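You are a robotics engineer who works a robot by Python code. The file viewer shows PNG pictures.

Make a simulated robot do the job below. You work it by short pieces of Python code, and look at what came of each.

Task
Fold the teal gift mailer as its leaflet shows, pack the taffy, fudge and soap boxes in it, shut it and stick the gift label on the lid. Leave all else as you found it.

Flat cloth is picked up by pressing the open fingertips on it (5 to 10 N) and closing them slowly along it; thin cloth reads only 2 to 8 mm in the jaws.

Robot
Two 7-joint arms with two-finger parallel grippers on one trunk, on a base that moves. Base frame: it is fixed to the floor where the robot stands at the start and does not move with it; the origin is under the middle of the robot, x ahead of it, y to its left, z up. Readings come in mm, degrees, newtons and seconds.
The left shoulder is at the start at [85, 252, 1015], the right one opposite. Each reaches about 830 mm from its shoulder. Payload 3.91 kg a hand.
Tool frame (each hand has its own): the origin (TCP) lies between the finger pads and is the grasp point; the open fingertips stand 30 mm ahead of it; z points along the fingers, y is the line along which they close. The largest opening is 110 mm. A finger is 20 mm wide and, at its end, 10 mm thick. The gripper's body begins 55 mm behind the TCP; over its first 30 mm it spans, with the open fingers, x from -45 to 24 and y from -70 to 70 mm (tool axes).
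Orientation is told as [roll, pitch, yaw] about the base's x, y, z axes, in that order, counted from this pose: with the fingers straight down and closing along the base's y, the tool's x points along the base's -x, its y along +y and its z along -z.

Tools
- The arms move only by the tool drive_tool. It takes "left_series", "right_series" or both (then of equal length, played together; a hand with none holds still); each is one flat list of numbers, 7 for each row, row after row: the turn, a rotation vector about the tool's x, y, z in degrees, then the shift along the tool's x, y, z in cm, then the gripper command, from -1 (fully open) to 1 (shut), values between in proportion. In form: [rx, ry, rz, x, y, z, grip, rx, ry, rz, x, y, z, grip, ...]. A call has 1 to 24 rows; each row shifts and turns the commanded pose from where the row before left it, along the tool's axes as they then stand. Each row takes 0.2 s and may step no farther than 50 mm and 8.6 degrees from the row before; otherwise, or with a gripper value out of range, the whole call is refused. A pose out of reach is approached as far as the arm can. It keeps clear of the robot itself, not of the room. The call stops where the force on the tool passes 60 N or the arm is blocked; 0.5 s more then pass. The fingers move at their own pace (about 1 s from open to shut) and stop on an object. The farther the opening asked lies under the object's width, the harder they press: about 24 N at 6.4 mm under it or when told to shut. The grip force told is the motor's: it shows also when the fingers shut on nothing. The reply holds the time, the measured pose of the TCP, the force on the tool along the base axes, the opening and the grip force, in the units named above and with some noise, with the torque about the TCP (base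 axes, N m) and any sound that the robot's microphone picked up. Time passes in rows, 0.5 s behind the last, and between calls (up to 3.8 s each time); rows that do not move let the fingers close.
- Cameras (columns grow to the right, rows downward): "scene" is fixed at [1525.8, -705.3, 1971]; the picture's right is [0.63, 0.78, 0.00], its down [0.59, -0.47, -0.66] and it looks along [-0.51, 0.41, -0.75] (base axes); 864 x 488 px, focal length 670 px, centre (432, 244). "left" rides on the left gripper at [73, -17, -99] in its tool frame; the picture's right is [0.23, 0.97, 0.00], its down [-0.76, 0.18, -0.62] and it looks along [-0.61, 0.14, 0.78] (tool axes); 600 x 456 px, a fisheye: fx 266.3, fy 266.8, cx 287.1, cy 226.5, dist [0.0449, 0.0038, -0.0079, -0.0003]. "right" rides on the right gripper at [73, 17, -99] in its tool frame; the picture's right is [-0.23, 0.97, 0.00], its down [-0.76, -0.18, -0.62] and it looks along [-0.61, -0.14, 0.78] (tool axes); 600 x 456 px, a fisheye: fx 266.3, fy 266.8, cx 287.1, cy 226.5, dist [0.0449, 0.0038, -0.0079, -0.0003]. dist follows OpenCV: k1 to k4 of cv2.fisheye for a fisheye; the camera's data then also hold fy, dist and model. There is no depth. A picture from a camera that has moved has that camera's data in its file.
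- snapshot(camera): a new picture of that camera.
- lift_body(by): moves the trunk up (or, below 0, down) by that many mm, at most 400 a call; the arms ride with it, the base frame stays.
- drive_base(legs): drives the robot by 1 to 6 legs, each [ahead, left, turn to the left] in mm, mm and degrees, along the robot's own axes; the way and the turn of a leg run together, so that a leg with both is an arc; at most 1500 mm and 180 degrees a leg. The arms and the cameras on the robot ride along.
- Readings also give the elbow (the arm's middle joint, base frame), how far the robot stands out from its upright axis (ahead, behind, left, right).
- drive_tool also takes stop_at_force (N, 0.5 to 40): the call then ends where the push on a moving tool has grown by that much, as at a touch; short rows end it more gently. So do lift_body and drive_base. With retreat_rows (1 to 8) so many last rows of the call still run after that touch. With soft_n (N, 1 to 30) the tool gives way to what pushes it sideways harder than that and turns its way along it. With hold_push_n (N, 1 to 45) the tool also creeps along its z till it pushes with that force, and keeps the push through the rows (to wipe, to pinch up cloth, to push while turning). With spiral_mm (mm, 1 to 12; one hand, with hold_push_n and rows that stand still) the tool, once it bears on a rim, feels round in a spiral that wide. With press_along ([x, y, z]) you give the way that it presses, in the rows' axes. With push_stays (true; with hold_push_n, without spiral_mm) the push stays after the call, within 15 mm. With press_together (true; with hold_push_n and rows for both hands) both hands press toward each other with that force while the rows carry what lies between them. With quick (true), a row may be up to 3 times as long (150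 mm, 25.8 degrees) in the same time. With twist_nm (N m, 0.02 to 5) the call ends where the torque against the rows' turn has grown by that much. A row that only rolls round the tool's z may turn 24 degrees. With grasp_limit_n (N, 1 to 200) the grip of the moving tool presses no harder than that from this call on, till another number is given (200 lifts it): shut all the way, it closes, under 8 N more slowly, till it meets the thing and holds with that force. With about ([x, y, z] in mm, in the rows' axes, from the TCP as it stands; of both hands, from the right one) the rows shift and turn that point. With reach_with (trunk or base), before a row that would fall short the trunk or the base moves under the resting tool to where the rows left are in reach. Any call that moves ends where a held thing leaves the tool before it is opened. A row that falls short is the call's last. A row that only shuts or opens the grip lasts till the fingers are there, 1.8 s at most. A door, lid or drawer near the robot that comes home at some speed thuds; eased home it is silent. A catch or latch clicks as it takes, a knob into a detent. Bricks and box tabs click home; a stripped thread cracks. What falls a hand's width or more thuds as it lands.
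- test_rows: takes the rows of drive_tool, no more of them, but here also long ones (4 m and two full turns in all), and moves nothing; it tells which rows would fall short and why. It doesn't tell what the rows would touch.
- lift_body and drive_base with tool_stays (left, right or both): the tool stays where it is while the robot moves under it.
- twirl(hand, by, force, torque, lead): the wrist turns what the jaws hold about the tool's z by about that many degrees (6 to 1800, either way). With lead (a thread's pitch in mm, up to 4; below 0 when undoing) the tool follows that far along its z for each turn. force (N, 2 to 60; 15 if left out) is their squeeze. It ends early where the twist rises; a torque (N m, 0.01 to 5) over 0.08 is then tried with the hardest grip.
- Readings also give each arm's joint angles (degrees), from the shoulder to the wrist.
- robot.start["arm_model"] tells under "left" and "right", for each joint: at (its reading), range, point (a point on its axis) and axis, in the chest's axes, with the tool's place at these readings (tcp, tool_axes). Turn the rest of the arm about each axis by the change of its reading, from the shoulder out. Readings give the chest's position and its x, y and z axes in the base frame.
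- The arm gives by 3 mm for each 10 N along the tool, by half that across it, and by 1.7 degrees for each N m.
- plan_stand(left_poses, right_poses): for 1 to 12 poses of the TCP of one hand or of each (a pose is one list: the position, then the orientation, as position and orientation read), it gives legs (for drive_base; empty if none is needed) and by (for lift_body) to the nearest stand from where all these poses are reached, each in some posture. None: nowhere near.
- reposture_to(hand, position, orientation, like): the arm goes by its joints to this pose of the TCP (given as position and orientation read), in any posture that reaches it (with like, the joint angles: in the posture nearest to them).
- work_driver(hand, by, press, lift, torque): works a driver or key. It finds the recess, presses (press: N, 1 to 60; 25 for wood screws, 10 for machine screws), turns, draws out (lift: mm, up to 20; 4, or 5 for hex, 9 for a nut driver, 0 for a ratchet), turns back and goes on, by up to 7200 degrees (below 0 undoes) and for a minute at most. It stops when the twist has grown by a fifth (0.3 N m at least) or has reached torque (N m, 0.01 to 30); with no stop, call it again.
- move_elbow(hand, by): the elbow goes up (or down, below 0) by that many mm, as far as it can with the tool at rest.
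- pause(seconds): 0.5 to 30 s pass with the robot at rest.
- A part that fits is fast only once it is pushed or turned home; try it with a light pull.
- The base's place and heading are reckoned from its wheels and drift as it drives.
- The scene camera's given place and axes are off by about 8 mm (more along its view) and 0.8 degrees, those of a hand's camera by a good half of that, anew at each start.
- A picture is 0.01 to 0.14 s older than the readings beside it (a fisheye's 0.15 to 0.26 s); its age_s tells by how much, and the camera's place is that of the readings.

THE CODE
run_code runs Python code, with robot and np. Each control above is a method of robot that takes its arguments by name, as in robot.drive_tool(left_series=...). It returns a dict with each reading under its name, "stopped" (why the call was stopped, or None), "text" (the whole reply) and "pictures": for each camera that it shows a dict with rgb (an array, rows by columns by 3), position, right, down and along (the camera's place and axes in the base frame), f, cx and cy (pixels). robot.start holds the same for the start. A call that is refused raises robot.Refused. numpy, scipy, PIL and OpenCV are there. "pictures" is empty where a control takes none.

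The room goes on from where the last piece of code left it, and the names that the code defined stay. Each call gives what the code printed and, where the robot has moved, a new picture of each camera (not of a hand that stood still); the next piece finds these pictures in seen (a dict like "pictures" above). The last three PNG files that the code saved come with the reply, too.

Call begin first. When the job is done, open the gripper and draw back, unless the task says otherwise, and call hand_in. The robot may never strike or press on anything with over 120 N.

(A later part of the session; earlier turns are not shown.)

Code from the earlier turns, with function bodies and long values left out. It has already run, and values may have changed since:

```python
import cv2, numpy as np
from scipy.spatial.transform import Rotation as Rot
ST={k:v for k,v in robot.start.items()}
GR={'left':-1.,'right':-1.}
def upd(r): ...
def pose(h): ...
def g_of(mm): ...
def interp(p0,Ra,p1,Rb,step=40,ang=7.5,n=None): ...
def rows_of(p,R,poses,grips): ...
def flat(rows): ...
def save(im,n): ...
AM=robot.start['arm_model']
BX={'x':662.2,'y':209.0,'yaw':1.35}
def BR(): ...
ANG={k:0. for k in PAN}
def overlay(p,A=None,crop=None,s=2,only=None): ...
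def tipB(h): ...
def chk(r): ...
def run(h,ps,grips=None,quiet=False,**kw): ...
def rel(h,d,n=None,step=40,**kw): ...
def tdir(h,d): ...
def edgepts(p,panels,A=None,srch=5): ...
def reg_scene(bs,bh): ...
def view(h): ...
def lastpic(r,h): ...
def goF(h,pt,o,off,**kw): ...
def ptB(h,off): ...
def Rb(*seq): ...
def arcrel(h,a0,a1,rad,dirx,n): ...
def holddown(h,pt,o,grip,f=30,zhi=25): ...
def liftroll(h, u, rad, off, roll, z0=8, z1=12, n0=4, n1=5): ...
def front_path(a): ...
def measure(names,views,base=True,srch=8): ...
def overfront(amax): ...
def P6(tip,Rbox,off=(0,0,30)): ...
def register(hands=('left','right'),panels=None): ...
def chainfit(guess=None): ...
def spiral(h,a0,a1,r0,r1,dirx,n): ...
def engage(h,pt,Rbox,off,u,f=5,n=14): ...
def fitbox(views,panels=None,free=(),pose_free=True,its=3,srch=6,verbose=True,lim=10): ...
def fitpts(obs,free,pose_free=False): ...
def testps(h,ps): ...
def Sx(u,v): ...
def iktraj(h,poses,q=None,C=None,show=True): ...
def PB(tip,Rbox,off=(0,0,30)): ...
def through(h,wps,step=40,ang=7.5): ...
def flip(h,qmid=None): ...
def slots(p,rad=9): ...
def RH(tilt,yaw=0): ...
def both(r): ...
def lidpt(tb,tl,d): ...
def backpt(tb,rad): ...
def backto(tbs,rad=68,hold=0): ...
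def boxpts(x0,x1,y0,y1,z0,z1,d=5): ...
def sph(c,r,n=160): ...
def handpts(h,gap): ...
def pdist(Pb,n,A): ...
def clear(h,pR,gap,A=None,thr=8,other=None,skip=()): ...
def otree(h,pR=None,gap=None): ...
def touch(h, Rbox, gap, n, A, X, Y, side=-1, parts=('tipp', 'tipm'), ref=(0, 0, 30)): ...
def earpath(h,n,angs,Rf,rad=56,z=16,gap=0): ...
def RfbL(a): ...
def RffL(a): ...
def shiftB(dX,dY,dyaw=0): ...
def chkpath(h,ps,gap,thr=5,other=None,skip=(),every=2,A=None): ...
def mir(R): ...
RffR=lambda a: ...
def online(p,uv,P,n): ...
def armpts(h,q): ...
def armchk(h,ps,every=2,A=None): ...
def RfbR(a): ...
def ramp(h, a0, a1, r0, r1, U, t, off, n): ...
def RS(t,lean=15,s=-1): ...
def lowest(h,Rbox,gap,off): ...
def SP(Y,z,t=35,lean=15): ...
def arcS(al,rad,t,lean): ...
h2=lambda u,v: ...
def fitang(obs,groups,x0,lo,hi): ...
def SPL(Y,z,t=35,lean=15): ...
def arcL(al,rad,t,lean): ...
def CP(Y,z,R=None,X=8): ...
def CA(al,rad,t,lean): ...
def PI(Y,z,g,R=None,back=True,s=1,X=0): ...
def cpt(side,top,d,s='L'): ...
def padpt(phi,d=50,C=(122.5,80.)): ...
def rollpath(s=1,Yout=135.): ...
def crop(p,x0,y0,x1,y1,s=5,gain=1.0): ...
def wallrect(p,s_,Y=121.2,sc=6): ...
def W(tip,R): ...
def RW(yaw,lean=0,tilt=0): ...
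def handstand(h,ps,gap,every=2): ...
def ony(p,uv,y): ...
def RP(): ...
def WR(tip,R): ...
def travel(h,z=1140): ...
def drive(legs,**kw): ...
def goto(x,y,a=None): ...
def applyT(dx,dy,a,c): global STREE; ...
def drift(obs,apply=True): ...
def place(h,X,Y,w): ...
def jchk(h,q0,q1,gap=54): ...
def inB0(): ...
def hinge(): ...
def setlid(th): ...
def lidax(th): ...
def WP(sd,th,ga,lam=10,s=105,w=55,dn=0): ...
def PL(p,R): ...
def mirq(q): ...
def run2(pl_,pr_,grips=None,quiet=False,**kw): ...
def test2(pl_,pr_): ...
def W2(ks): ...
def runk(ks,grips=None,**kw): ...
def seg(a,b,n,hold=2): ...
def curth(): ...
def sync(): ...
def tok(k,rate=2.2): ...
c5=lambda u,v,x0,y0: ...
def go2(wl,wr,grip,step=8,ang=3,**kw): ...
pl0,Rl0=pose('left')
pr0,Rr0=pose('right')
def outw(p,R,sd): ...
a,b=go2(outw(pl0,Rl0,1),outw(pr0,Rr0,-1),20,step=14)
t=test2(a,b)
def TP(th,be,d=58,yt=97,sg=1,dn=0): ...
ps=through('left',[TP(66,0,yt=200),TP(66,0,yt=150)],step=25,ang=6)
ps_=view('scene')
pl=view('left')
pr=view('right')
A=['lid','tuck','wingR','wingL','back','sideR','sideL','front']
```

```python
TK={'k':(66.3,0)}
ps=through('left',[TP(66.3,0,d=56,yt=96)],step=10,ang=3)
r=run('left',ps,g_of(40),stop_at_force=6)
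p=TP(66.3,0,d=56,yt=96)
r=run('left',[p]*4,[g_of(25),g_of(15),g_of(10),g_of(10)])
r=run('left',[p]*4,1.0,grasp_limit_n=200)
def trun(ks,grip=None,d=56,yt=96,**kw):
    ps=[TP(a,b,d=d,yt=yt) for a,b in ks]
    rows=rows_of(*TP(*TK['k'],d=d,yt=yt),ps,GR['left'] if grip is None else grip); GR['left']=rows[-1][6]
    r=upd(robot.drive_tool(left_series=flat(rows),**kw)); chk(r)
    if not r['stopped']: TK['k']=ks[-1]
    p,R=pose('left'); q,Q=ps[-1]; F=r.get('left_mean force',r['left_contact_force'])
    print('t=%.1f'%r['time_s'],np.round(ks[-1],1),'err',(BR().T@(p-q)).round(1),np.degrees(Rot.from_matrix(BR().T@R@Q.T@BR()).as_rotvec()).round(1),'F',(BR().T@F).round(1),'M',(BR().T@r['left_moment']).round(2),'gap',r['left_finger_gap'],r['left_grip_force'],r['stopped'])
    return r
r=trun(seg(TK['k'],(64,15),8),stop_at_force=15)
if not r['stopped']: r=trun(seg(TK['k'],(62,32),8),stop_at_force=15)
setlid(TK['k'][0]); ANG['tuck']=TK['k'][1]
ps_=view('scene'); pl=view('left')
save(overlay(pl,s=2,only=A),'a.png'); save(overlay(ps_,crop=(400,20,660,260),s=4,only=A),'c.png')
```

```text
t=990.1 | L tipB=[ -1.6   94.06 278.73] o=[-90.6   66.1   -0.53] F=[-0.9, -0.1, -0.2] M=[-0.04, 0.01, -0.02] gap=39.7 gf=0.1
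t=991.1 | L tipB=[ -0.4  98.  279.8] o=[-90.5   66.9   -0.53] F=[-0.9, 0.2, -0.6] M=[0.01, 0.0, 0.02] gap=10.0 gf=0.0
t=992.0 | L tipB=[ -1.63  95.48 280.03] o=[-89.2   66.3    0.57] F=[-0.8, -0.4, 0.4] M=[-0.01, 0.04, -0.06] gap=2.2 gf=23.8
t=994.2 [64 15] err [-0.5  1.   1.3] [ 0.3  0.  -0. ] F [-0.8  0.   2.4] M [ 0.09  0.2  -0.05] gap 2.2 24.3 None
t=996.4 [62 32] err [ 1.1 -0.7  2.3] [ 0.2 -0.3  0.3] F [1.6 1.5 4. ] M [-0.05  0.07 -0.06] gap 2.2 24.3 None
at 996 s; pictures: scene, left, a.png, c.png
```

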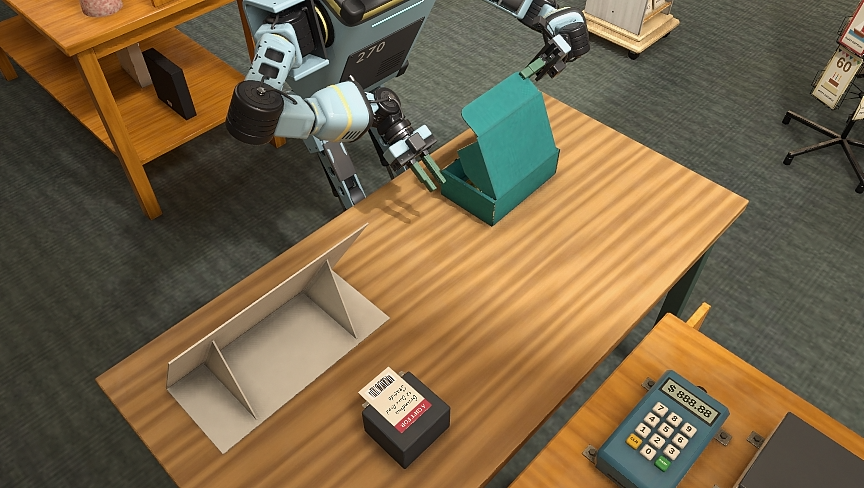

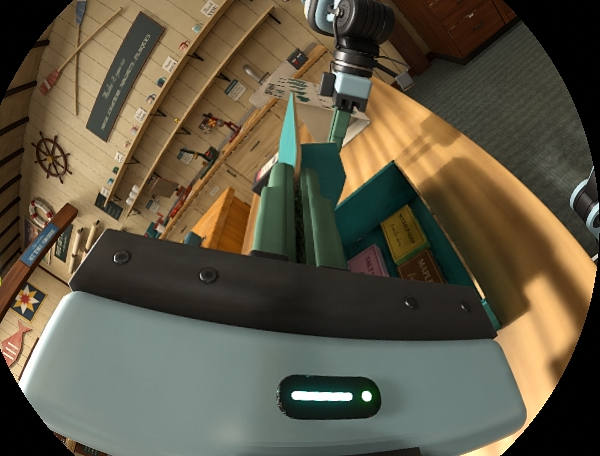

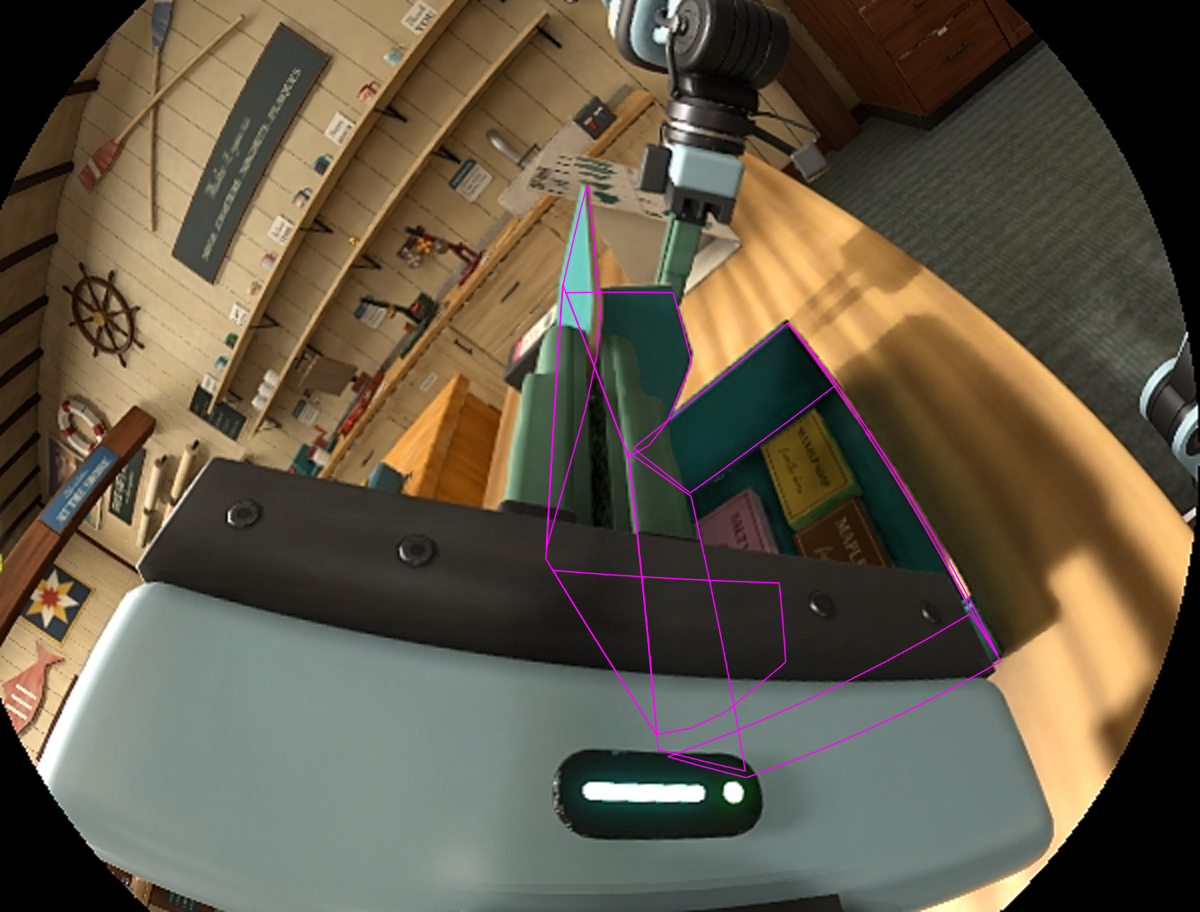

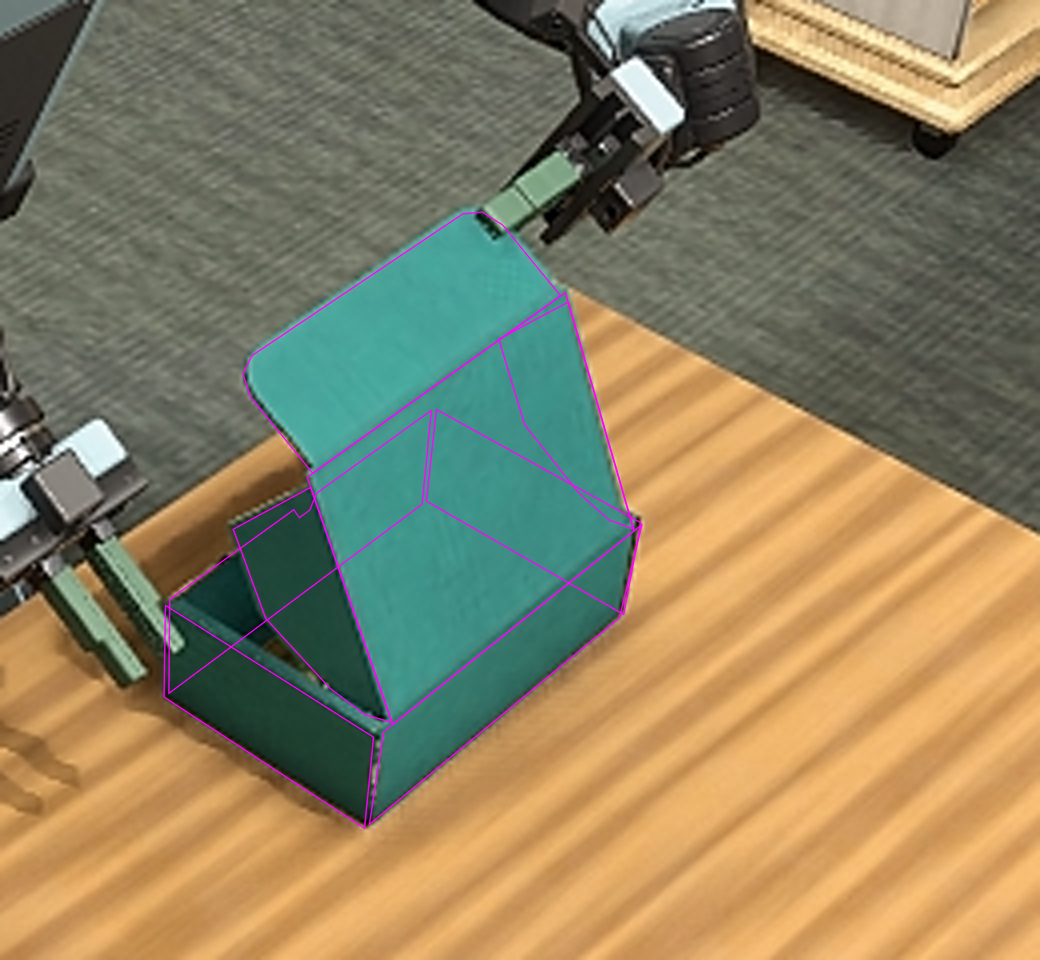

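```python
print(ST['left_joint angles'],ST['left_elbow'])
for k,n in(((60,60),12),((57,85),11),((55,96),7),((54,101),5)):
    r=trun(seg(TK['k'],k,n),stop_at_force=15); print(ST['left_joint angles'],ST['left_elbow'])
    if r['stopped']: break
setlid(TK['k'][0]); ANG['tuck']=TK['k'][1]
ps_=view('scene'); pl=view('left'); pr=view('right')
save(overlay(pl,s=2,only=A),'a.png'); save(overlay(pr,s=2,only=A),'b.png'); save(np.hstack([crop(ps_,400,40,620,240,4),overlay(ps_,crop=(400,40,620,240),s=4,only=A)]),'c.png')
```

```text
[65.2, 47.8, -35.7, 109.3, 134.7, -50.1, 55.3] [258.4, 652.6, 964.5]
t=999.4 [60 60] err [ 0.4  0.2 -1.3] [ 0.3 -0.1 -0.2] F [-1.3  0.4  0.6] M [ 0.03  0.23 -0.14] gap 2.2 24.0 None
[56.9, 44.5, -29.7, 110.1, 129.7, -53.5, 25.0] [239.0, 640.2, 935.3]
t=1002.2 [57 85] err [-0.2 -1.1 -1. ] [ 0.4 -0.   0.1] F [-0.8 -0.2  0. ] M [0.04 0.24 0.03] gap 2.2 24.0 None
[50.9, 39.2, -24.3, 108.1, 124.2, -58.4, -4.0] [229.0, 617.4, 903.4]
t=1004.2 [55 96] err [-0.4  0.1  0.9] [ 0.2  0.3 -0.1] F [-0.3  0.6  0.1] M [ 0.03  0.19 -0.03] gap 2.2 24.4 None
[49.0, 37.1, -22.8, 106.4, 122.6, -60.4, -18.0] [226.1, 606.5, 894.7]
t=1005.8 [ 54 101] err [ 0.7 -0.   0.3] [ 0.1  0.3 -0.1] F [ 0.1  0.2 -0.1] M [-0.    0.21  0.01] gap 2.2 23.7 None
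[48.5, 35.7, -21.9, 105.3, 121.7, -61.7, -24.3] [229.6, 597.7, 889.1]
at 1006 s; pictures: scene, left, a.png, b.png, c.png
```

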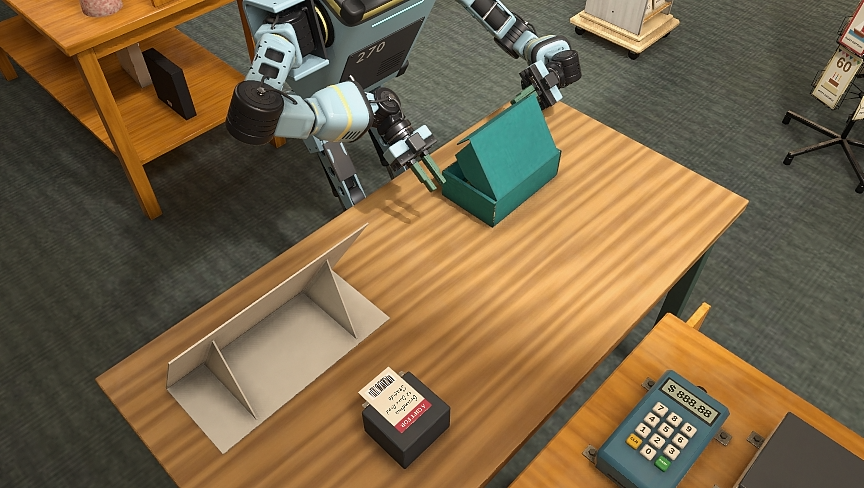

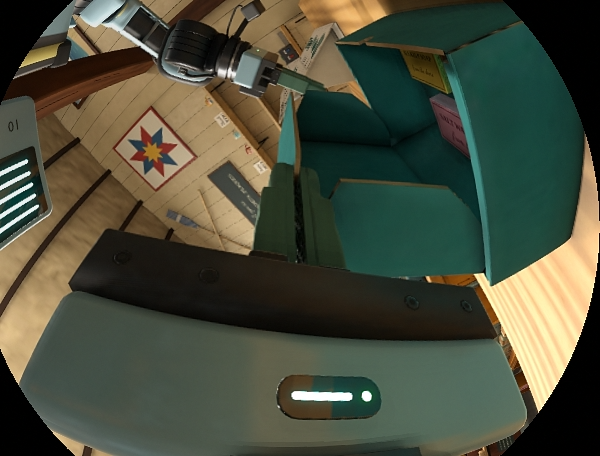

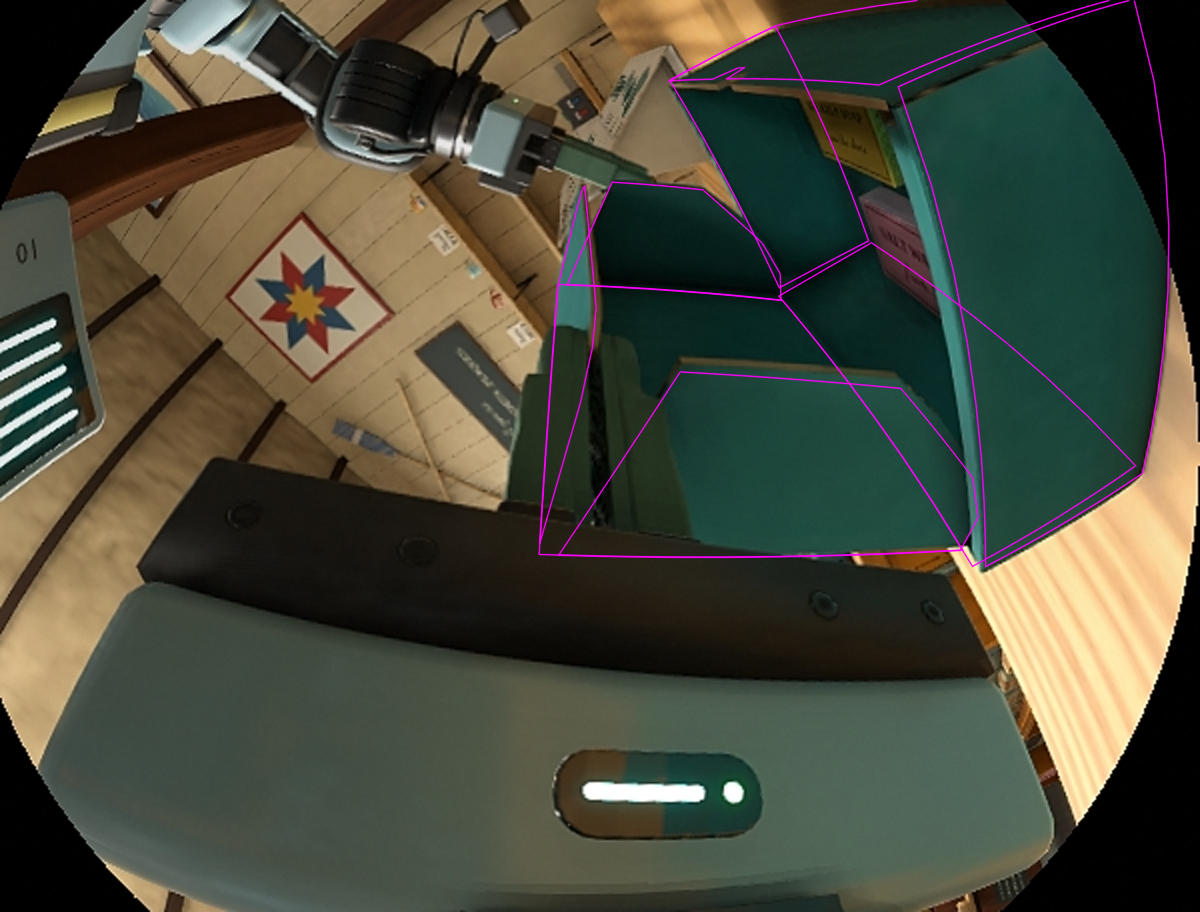

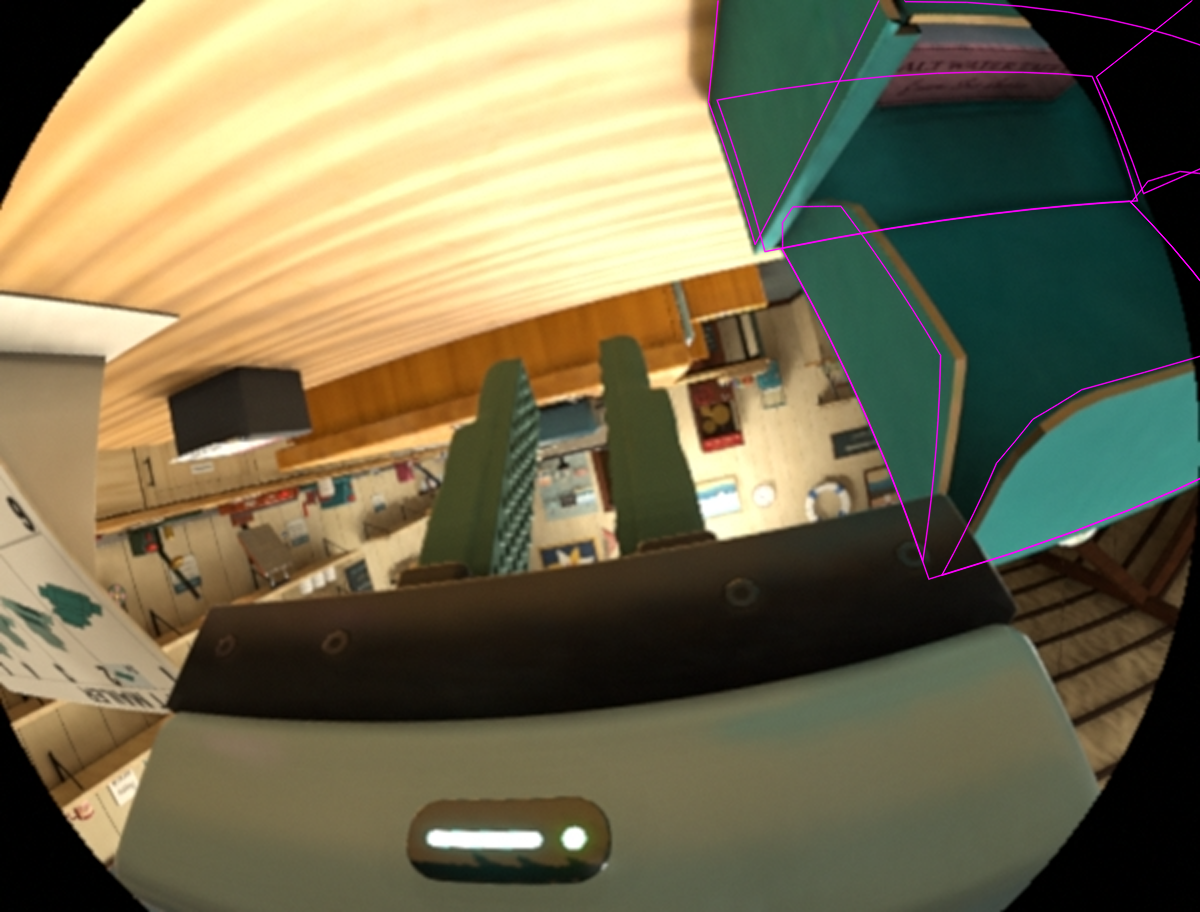

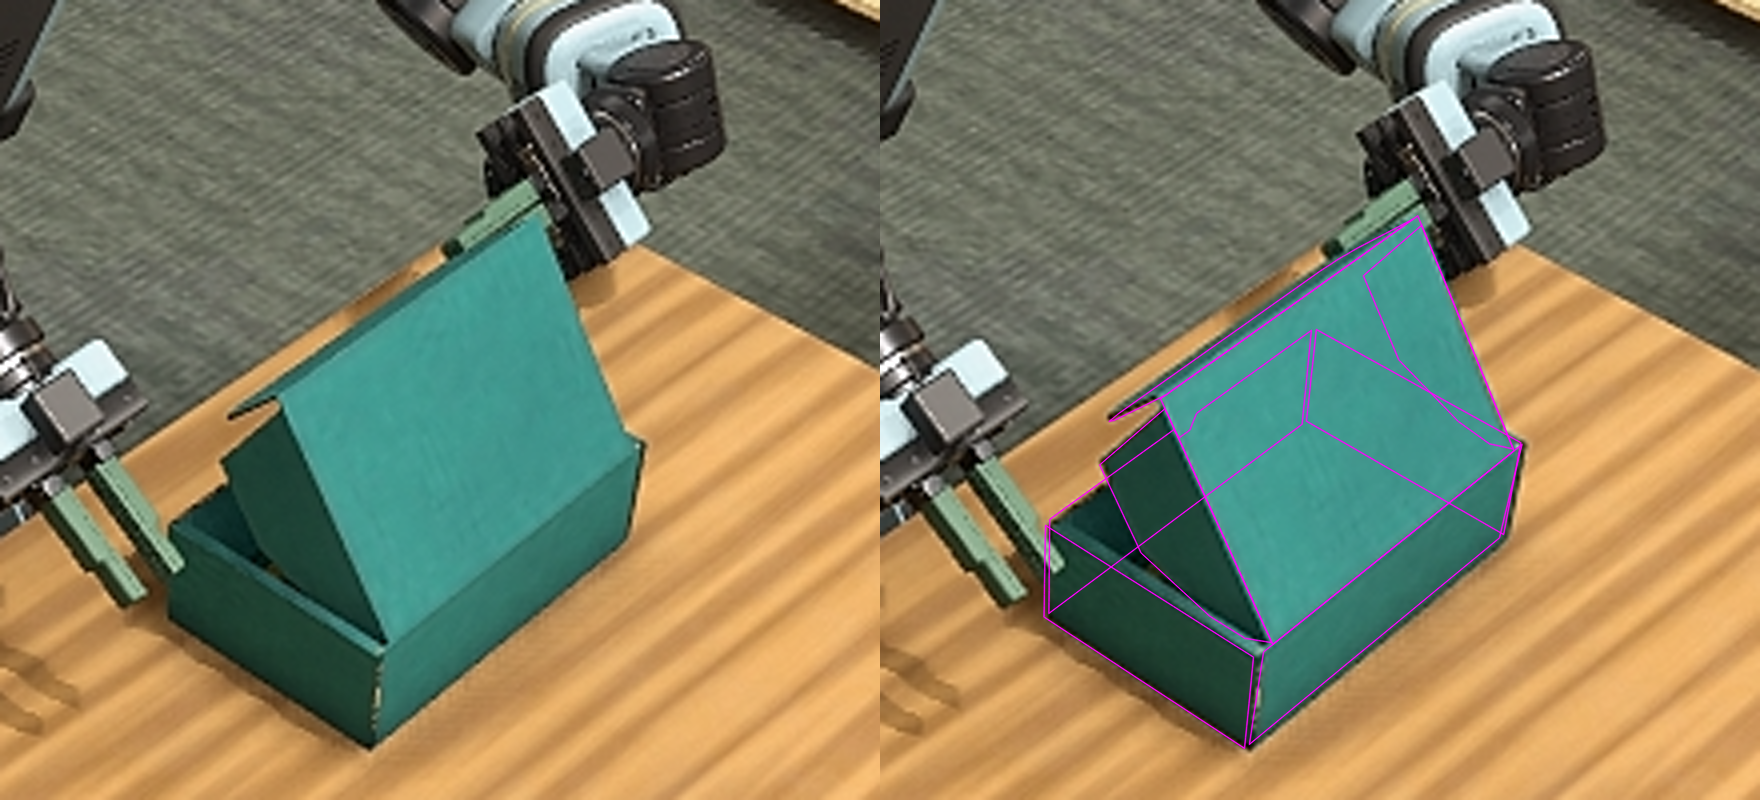

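```python
for k,n in(((58,86),8),((62,74),7)):
    r=trun(seg(TK['k'],k,n),stop_at_force=15)
    if r['stopped']: break
r=trun([TK['k']]*4,grip=g_of(26))
ps=through('left',[TP(*TK['k'],d=56,yt=150)],step=10,ang=3)
r=run('left',ps,g_of(26),stop_at_force=6)
setlid(64); ANG['tuck']=72
ps_=view('scene'); pl=view('left'); pr=view('right')
fitbox([ps_,pl,pr],panels=A,free=('lid','tuck','front','back'),srch=6,lim=10); print('theta',180-ANG['back']-ANG['lid'])
save(overlay(pl,s=2,only=A),'a.png'); save(overlay(pr,s=2,only=A),'b.png'); save(np.hstack([crop(ps_,400,40,620,240,4),overlay(ps_,crop=(400,40,620,240),s=4,only=A)]),'c.png')
```

```text
t=1008.0 [58 86] err [-0.6 -0.7 -0.1] [ 0.3 -0.1  0.2] F [0.1 0.7 0. ] M [0.03 0.14 0.03] gap 2.2 23.7 None
t=1010.0 [62 74] err [0.3 0.3 0.3] [0.3 0.  0.4] F [ 0.1  0.  -0.5] M [0.02 0.02 0.03] gap 2.2 23.9 None
t=1011.4 [62 74] err [0.5 0.3 0.3] [ 0.4 -0.1 -0. ] F [0. 0. 0.] M [-0.03 -0.   -0.01] gap 26.1 0.0 None
t=1013.9 | L tipB=[-45.06 148.21 210.7 ] o=[-90.   -12.3   -0.03] F=[-0.9, 0.6, 0.2] M=[0.0, -0.01, -0.01] gap=26.1 gf=0.0
fit {'x': 619.66, 'y': 217.28, 'yaw': 11.0} {'lid': 24.9, 'tuck': 71.6, 'front': 90.1, 'back': 89.9} n [111, 7, 4] med 0.29
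theta 65.27354716435785
at 1014 s; pictures: scene, left, a.png, b.png, c.png
```

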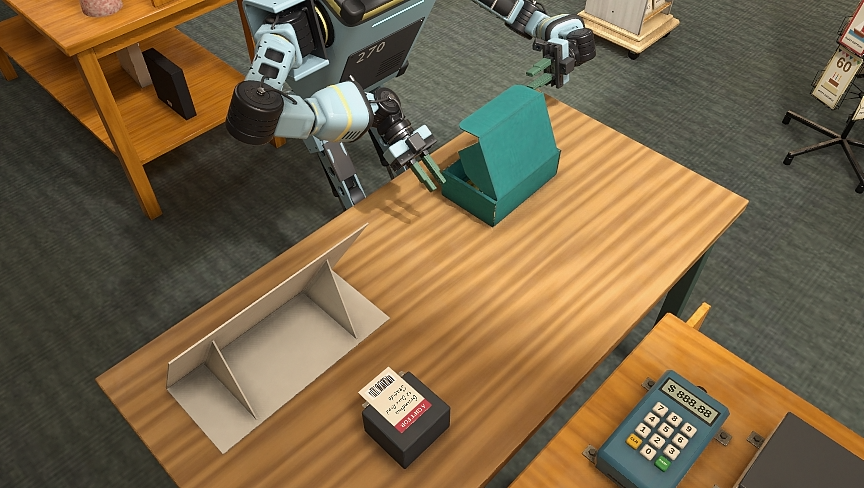

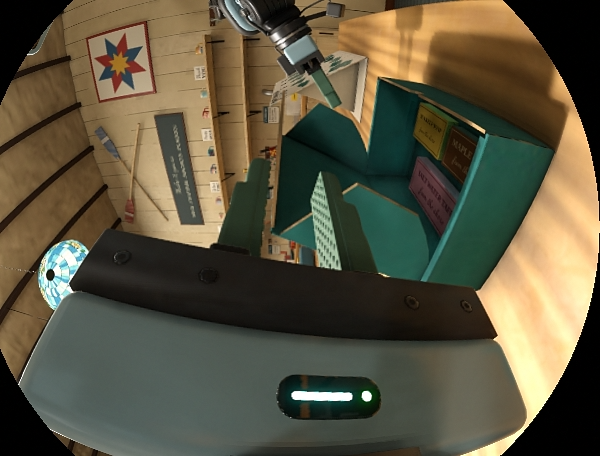

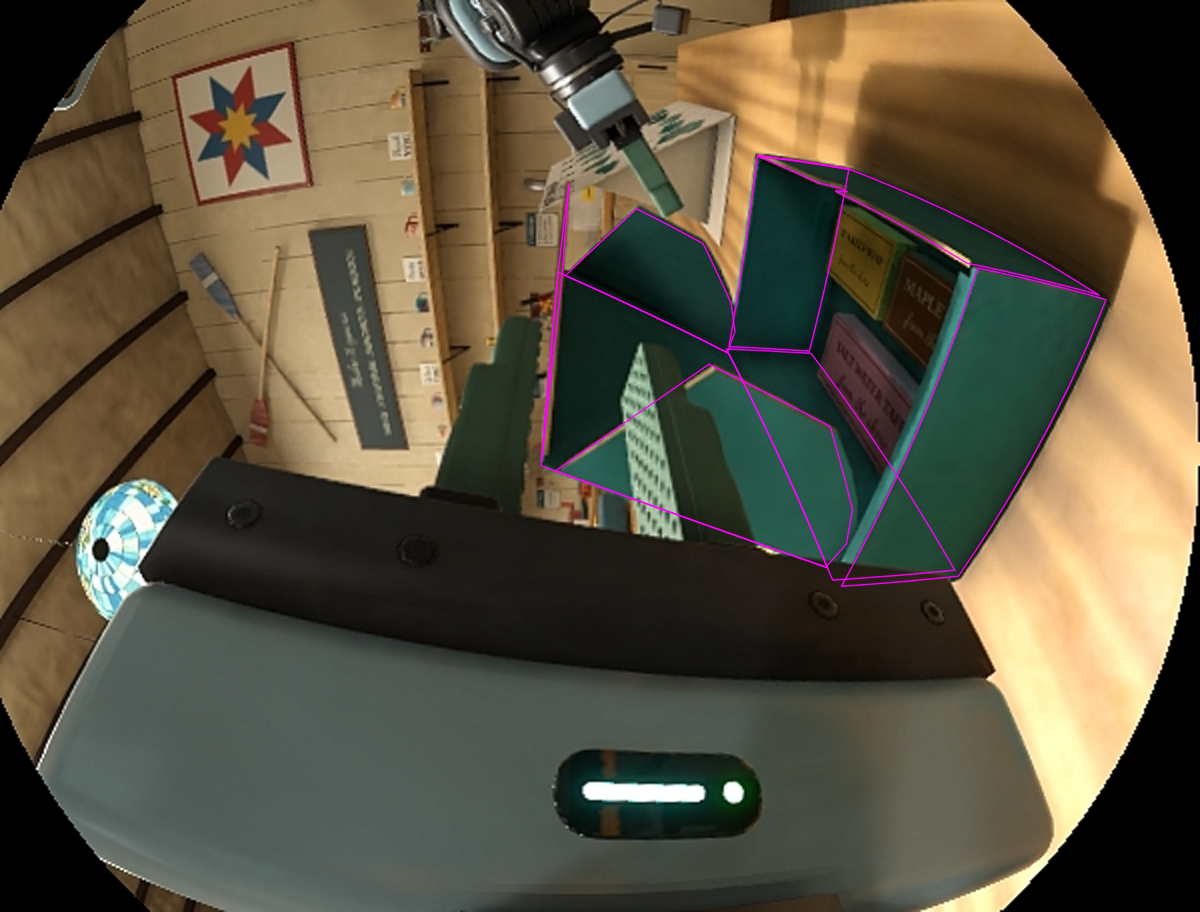

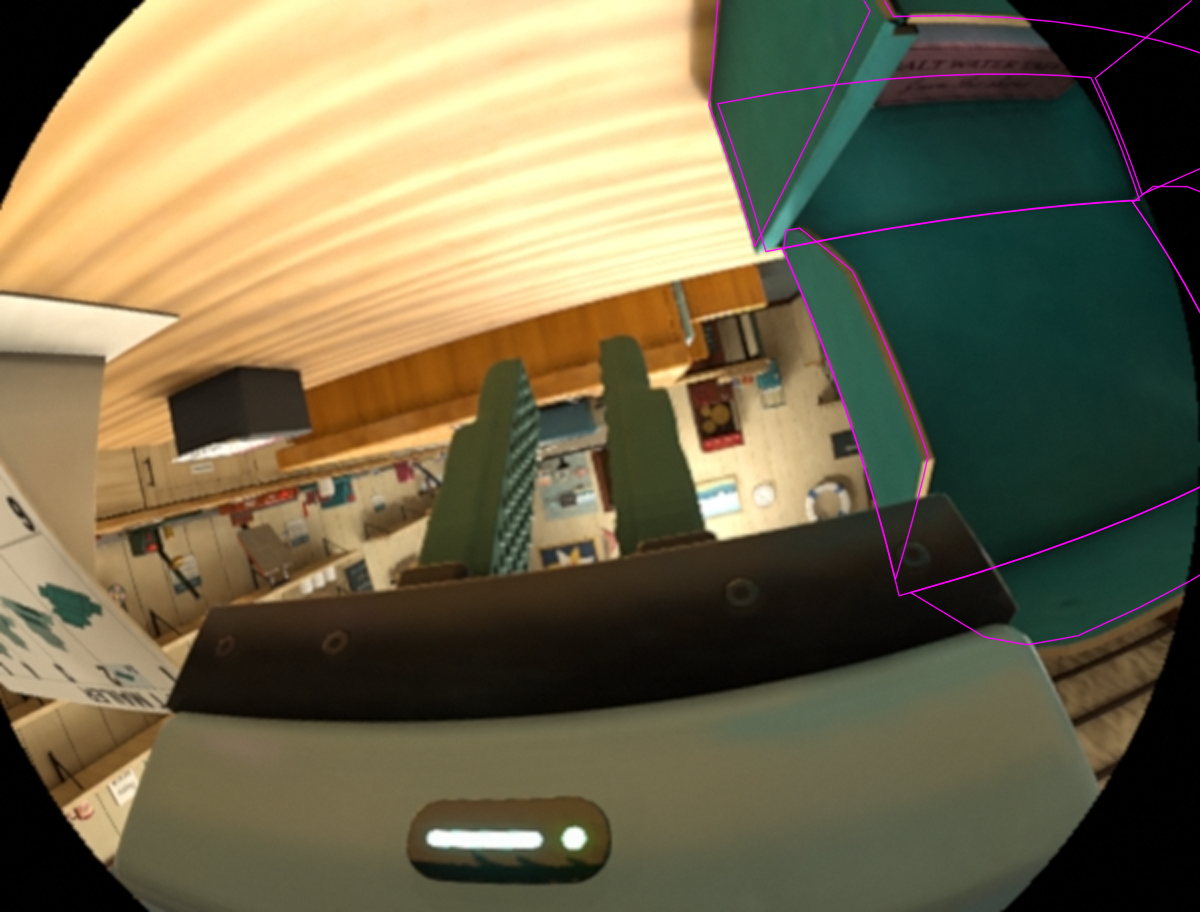

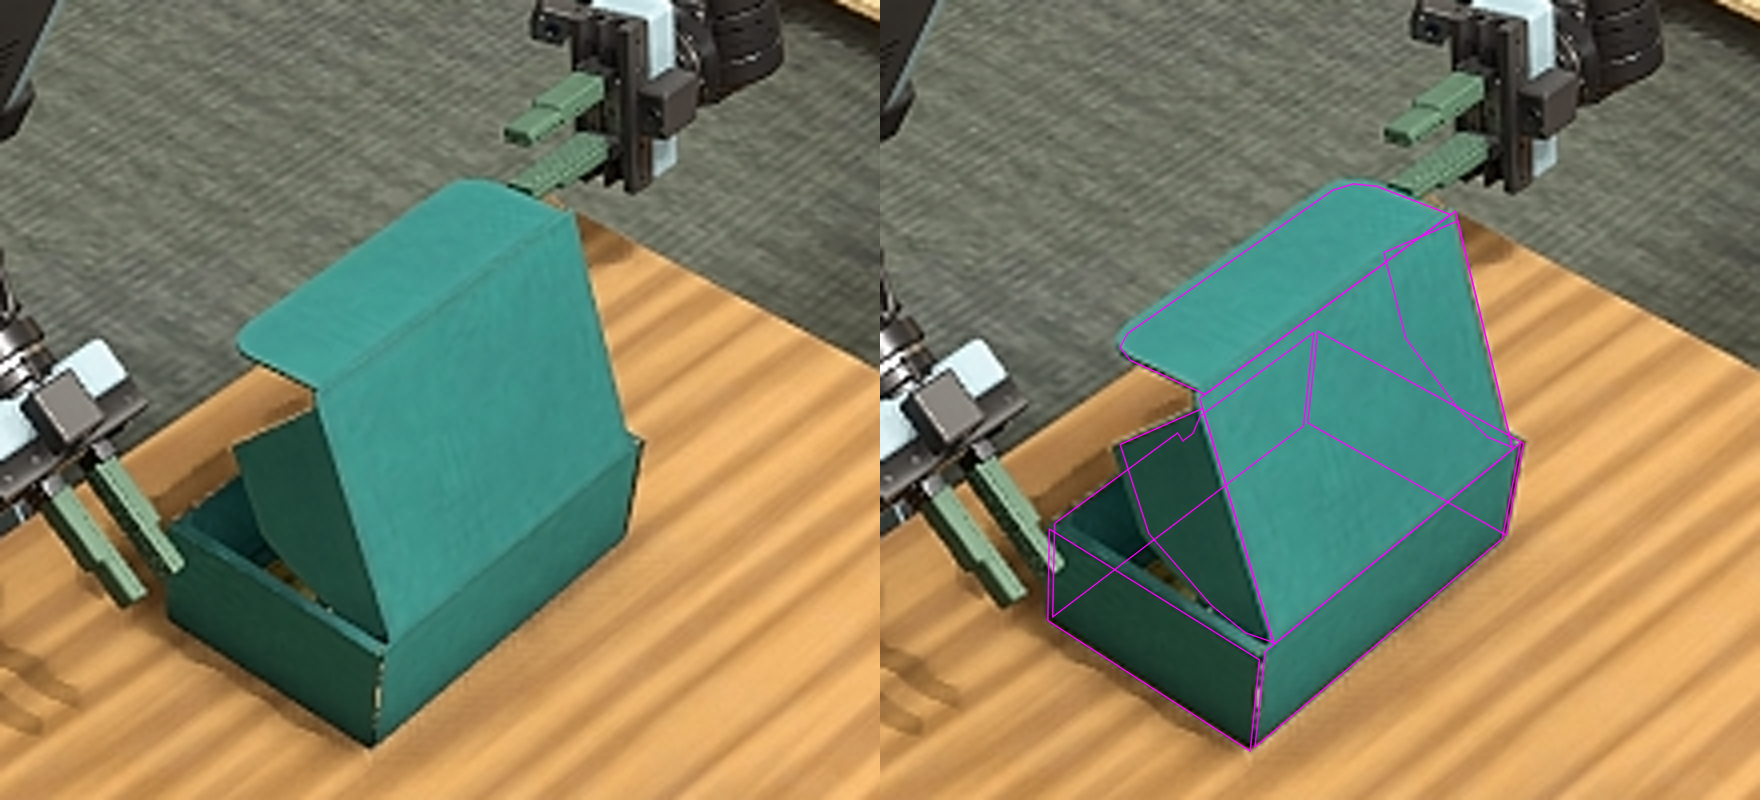

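```python
def Rzx(z,x):
    z=np.array(z,float); z/=np.linalg.norm(z); x=np.array(x,float); x-=z*(x@z); x/=np.linalg.norm(x); return np.c_[x,np.cross(z,x),z]
print(hinge())
for nm,xv in(('yaw-90(x up/left)',[0,1,0]),('x +X',[1,0,0]),('x down/right',[0,-1,0]),('x -X',[-1,0,0])):
    Rs=Rzx([-.15,-np.sin(np.radians(42)),-np.cos(np.radians(42))],xv)
    wps=[TP(62,74,d=56,yt=200),PB([150,170,190],Rs),PB([120,15,55],Rs),PB([96,15,55],Rs)]
    ps=through('left',wps,step=25,ang=6)
    qs=iktraj('left',ps[::2]+ps[-1:],show=False)
    print(nm,len(ps),testps('left',ps)[:150],chkpath('left',ps,0,thr=15),armchk('left',ps),qs[-1].round())
```

```text
[82.41  0.   81.75]
yaw-90(x up/left) 27 every row is in reach {('body', 'lid'): -1, ('body', 'wingL'): -1, ('tipp', 'back'): 11, ('tipm', 'back'): 1, ('tipm', 'lid'): 7, ('fingm', 'back'): 0, ('fingm', 'lid'): 2} {'stand': 592, 'table': 18, 'box': 25, 'margin': 16} [ 93.  14. -60.  54.  98. -78. -54.]
x +X 41 every row is in reach {('tipp', 'back'): 2, ('tipp', 'lid'): 6, ('fingp', 'back'): 6, ('fingp', 'lid'): 6, ('tipm', 'back'): 2, ('tipm', 'lid'): 8, ('fingm', 'back'): 6, ('fingm', 'lid'): 6, ('body', 'back'): 0, ('body', 'lid'): -1, ('body', 'ebL'): 5, ('body', 'wingL'): 1, ('body', 'sideL'): 8, ('body', 'spL'): 5, ('body', 'inL'): 5} {'stand': 592, 'table': 18, 'box': 23, 'margin': 6} [  91.   14.  -57.   54.   95.  -80. -152.]
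x down/right 33 every row is in reach {('body', 'lid'): -1, ('body', 'wingL'): -1, ('tipp', 'back'): 1, ('tipp', 'lid'): 7, ('fingp', 'back'): 0, ('fingp', 'lid'): 2, ('tipm', 'back'): 11, ('body', 'back'): 11} {'stand': 592, 'table': 18, 'box': 25, 'margin': 17} [ 94.  15. -62.  54.  99. -77. 126.]
x -X 22 every row is in reach {('cam', 'lid'): -1, ('cam', 'wingL'): -1, ('tipp', 'back'): 2, ('tipp', 'lid'): 8, ('fingp', 'back'): 6, ('fingp', 'lid'): 6, ('tipm', 'back'): 2, ('tipm', 'lid'): 6, ('fingm', 'back'): 6, ('fingm', 'lid'): 6, ('body', 'back'): 0, ('body', 'lid'): 0, ('body', 'ebL'): 5, ('body', 'wingL'): 1, ('body', 'sideL'): 8, ('body', 'spL'): 5, ('body', 'inL'): 5} {'stand': 592, 'table': 18, 'box': 24, 'margin': 19} [ 93.  14. -60.  54.  97. -78.  28.]
at 1014 s; pictures: scene
```

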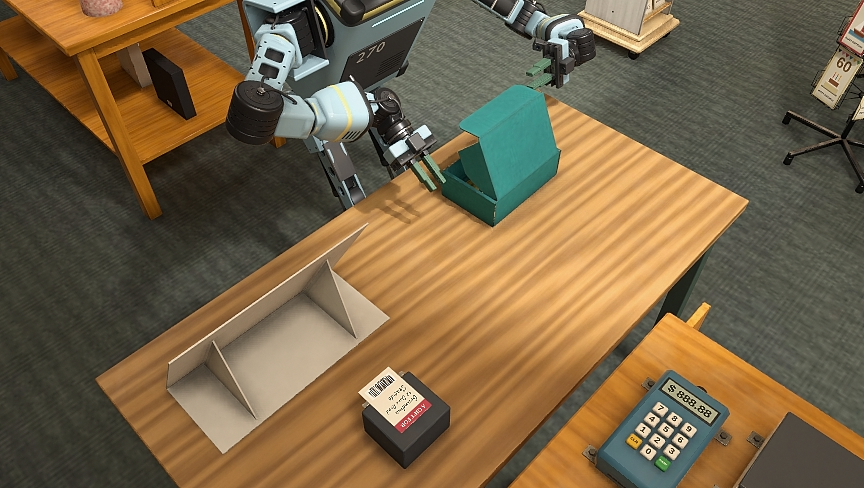

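```python
t_=np.radians(66)
Rs=Rzx([-.03,-np.sin(t_),-np.cos(t_)],[-1,0,0])
wps=[TP(62,74,d=56,yt=190),PB([110,190,130],Rs),PB([112,130,70],Rs),PB([112,74,45],Rs),PB([100,74,45],Rs)]
psL=through('left',wps,step=25,ang=6)
qs=iktraj('left',psL[::2]+psL[-1:],show=False)
print(len(psL),testps('left',psL)[:150],chkpath('left',psL,0,thr=15,every=1),armchk('left',psL),qs[-1].round())
# pusher
def PP(th,be,lean,d=47,Y=45,off=0):
    es,ew=lidax(th); b=np.radians(be); t=np.cos(b)*es+np.sin(b)*ew; n=np.cos(b)*ew-np.sin(b)*es
    C=hinge()+160*es+d*t-(1.3+off)*n+np.array([0,Y,0.])
    R=RW(0,lean)
    return PB(C,R,off=(-8.,0,28.))[0]+ (BR()@(-2.5*n)),BR()@R
print(RW(0,25).round(2))
ks=[(65.3,71.6),(55,81),(45,93),(36,105),(30,107.5),(24,107.5),(19,105)]
for le in(20,30):
    psR=through('right',[PB([-60,-200,260],RW(0,le)),PB([-60,45,280],RW(0,le)),PP(*ks[0],le,off=15)],step=25,ang=6)
    print(le,len(psR),testps('right',psR)[:200],chkpath('right',psR,40,thr=15,every=1),armchk('right',psR))
    pp=psR+[PP(*k,le) for k in ks]
    print(testps('right',pp)[:200]); iktraj('right',pp[-12:])
```

```text
17 every row is in reach {('tipp', 'back'): 6, ('fingp', 'back'): 6, ('fingp', 'ebL'): 7, ('fingp', 'sideL'): 7, ('fingp', 'spL'): 13, ('fingp', 'inL'): 11, ('tipm', 'back'): 6, ('fingm', 'back'): 6, ('fingm', 'lid'): 7, ('fingm', 'ebL'): 7, ('fingm', 'wingL'): 8, ('fingm', 'sideL'): 7, ('fingm', 'spL'): 11, ('fingm', 'inL'): 11} {'stand': 707, 'table': 28, 'box': 97, 'margin': 26} [ 74.  19. -34.  58. 101. -77.  11.]
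[[-0.91  0.    0.42]
 [ 0.    1.    0.  ]
 [-0.42  0.   -0.91]]
20 19 every row is in reach {('tipp', 'tuck'): 11, ('tipm', 'tuck'): 11} {'stand': 229, 'table': 224, 'box': 126, 'margin': 5}
every row is in reach
r [-60.  -4. 276.] [141.  16. -89. 107.  94. -90.  88.] err 0 0 elbow [ 510. -120. 1267.] wrist [ 488.  188. 1283.]
r [-60.  21. 278.] [140.  12. -88. 103.  93. -91.  89.] err 0 0 elbow [ 512.  -95. 1264.] wrist [ 483.  212. 1285.]
r [-60.  45. 280.] [140.   8. -87.  99.  93. -92.  89.] err 0 0 elbow [ 510.  -71. 1265.] wrist [ 478.  236. 1287.]
r [-50.  45. 258.] [137.   8. -89.  99.  90. -90.  89.] err 0 0 elbow [ 516.  -70. 1252.] wrist [ 488.  238. 1265.]
r [-40.  45. 236.] [135.   8. -90.  99.  88. -89.  89.] err 0 0 elbow [ 521.  -68. 1237.] wrist [ 498.  239. 1243.]
r [-38.  45. 221.] [133.   8. -91.  99.  86. -88.  89.] err 0 0 elbow [ 523.  -68. 1228.] wrist [ 499.  240. 1228.]
r [-60.  45. 191.] [131.   8. -93. 105.  83. -87.  95.] err 0 0 elbow [ 527.  -69. 1214.] wrist [ 478.  236. 1198.]
r [-72.  45. 158.] [128.   8. -95. 108.  79. -86.  98.] err 0 0 elbow [ 531.  -67. 1195.] wrist [ 467.  233. 1165.]
r [-74.  45. 129.] [124.   7. -97. 108.  75. -85. 100.] err 0 0 elbow [ 534.  -65. 1174.] wrist [ 464.  233. 1135.]
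r [-77.  45. 112.] [122.   7. -98. 109.  73. -85. 101.] err 0 0 elbow [ 535.  -64. 1161.] wrist [ 462.  232. 1119.]
r [-80.  45.  96.] [120.   7. -98. 109.  70. -85. 101.] err 0 0 elbow [ 536.  -64. 1148.] wrist [ 459.  232. 1103.]
r [-83.  45.  83.] [118.   7. -99. 109.  68. -85. 102.] err 0 0 elbow [ 536.  -63. 1136.] wrist [ 456.  231. 1089.]
30 18 every row is in reach {('tipp', 'tuck'): 9, ('tipm', 'tuck'): 9} {'stand': 230, 'table': 225, 'box': 129, 'margin': 4}
every row is in reach
r [-60.  -4. 276.] [141.  17. -89. 114.  84. -90.  95.] err 0 0 elbow [ 510. -123. 1268.] wrist [ 454.  181. 1267.]
r [-60.  21. 278.] [140.  12. -88. 111.  84. -91.  96.] err 0 0 elbow [ 511.  -97. 1267.] wrist [ 449.  205. 1269.]
r [-60.  45. 280.] [140.   8. -88. 107.  84. -91.  96.] err 0 0 elbow [ 509.  -73. 1269.] wrist [ 444.  229. 1271.]
r [-50.  45. 257.] [138.   8. -90. 107.  81. -90.  96.] err 0 0 elbow [ 515.  -72. 1254.] wrist [ 454.  231. 1248.]
r [-39.  45. 235.] [135.   8. -92. 106.  78. -89.  96.] err 0 0 elbow [ 520.  -70. 1238.] wrist [ 465.  233. 1225.]
r [-38.  45. 220.] [133.   8. -92. 106.  76. -88.  97.] err 0 0 elbow [ 523.  -70. 1228.] wrist [ 466.  233. 1211.]
r [-59.  45. 190.] [131.   8. -95. 111.  73. -88. 102.] err 0 0 elbow [ 527.  -67. 1214.] wrist [ 445.  229. 1180.]
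r [-71.  45. 157.] [128.   7. -97. 114.  68. -88. 106.] err 0 0 elbow [ 531.  -62. 1194.] wrist [ 433.  227. 1147.]
r [-73.  45. 128.] [124.   6. -99. 114.  64. -88. 107.] err 0 0 elbow [ 534.  -60. 1171.] wrist [ 431.  226. 1118.]
r [-76.  45. 111.] [ 121.    6. -100.  114.   61.  -88.  108.] err 0 0 elbow [ 535.  -59. 1156.] wrist [ 429.  226. 1101.]
r [-79.  45.  95.] [ 119.    6. -101.  114.   59.  -89.  109.] err 0 0 elbow [ 535.  -58. 1141.] wrist [ 426.  225. 1085.]
r [-82.  45.  81.] [ 117.    6. -101.  114.   56.  -89.  109.] err 0 0 elbow [ 535.  -57. 1128.] wrist [ 423.  225. 1072.]
at 1014 s; pictures: scene
```

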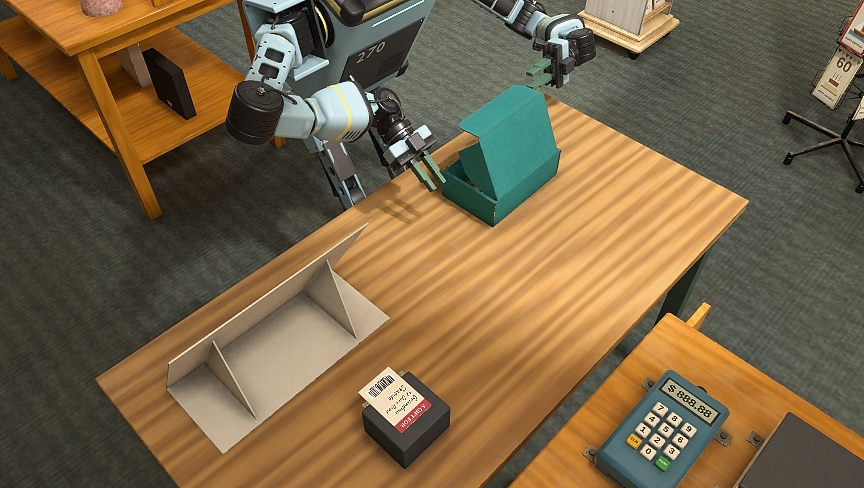

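```python
psL=through('left',wps[:-1]+[PB([95,74,45],Rs)],step=25,ang=6)
r=run('left',psL[:4],g_of(26)); 
psL=through('left',wps[1:-1],step=25,ang=6)
r=run('left',psL,1.0)
psL=through('left',[PB([95,74,45],Rs)],step=5,ang=6)
r=run('left',psL,1.0,stop_at_force=3)
le=15
psR=through('right',[PB([-60,-200,260],RW(0,le)),PB([-60,40,275],RW(0,le)),PP(65.3,71.6,le,d=42,Y=40,off=14)],step=25,ang=6)
print(testps('right',psR)[:200],chkpath('right',psR,50,thr=15,every=1),armchk('right',psR))
r=run('right',psR,g_of(50))
ps_=view('scene'); pl=view('left'); pr=view('right')
save(overlay(pl,s=2,only=A),'a.png'); save(overlay(pr,s=2,only=A),'b.png'); save(np.hstack([crop(ps_,400,40,620,240,4),overlay(ps_,crop=(400,40,620,240),s=4,only=A)]),'c.png')
```

```text
t=1015.2 | L tipB=[ -3.   190.43 187.03] o=[-83.1  -8.4  -1.2] F=[0.0, -0.3, -0.5] M=[0.0, -0.02, 0.0] gap=26.1 gf=0.0
t=1018.0 | L tipB=[114.72  74.94  44.89] o=[-66.2   0.7  -1.1] F=[0.8, -0.7, 0.1] M=[-0.03, 0.02, 0.01] gap=0.1 gf=18.9
t=1019.1 | L tipB=[93.88 74.58 44.79] o=[-66.2   0.7  -1.5] F=[0.8, 0.6, 0.5] M=[0.06, 0.01, -0.03] gap=0.1 gf=19.1
every row is in reach {('tipp', 'tuck'): 12, ('tipm', 'tuck'): 12} {'stand': 228, 'table': 226, 'box': 126, 'margin': 5}
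t=1023.4 | R tipB=[-34.02  39.78 237.44] o=[ -0.1 -15.1   0. ] F=[0.1, 0.7, 0.8] M=[0.03, 0.01, 0.01] gap=49.8 gf=0.0
at 1023 s; pictures: scene, right, left, a.png, b.png, c.png
```

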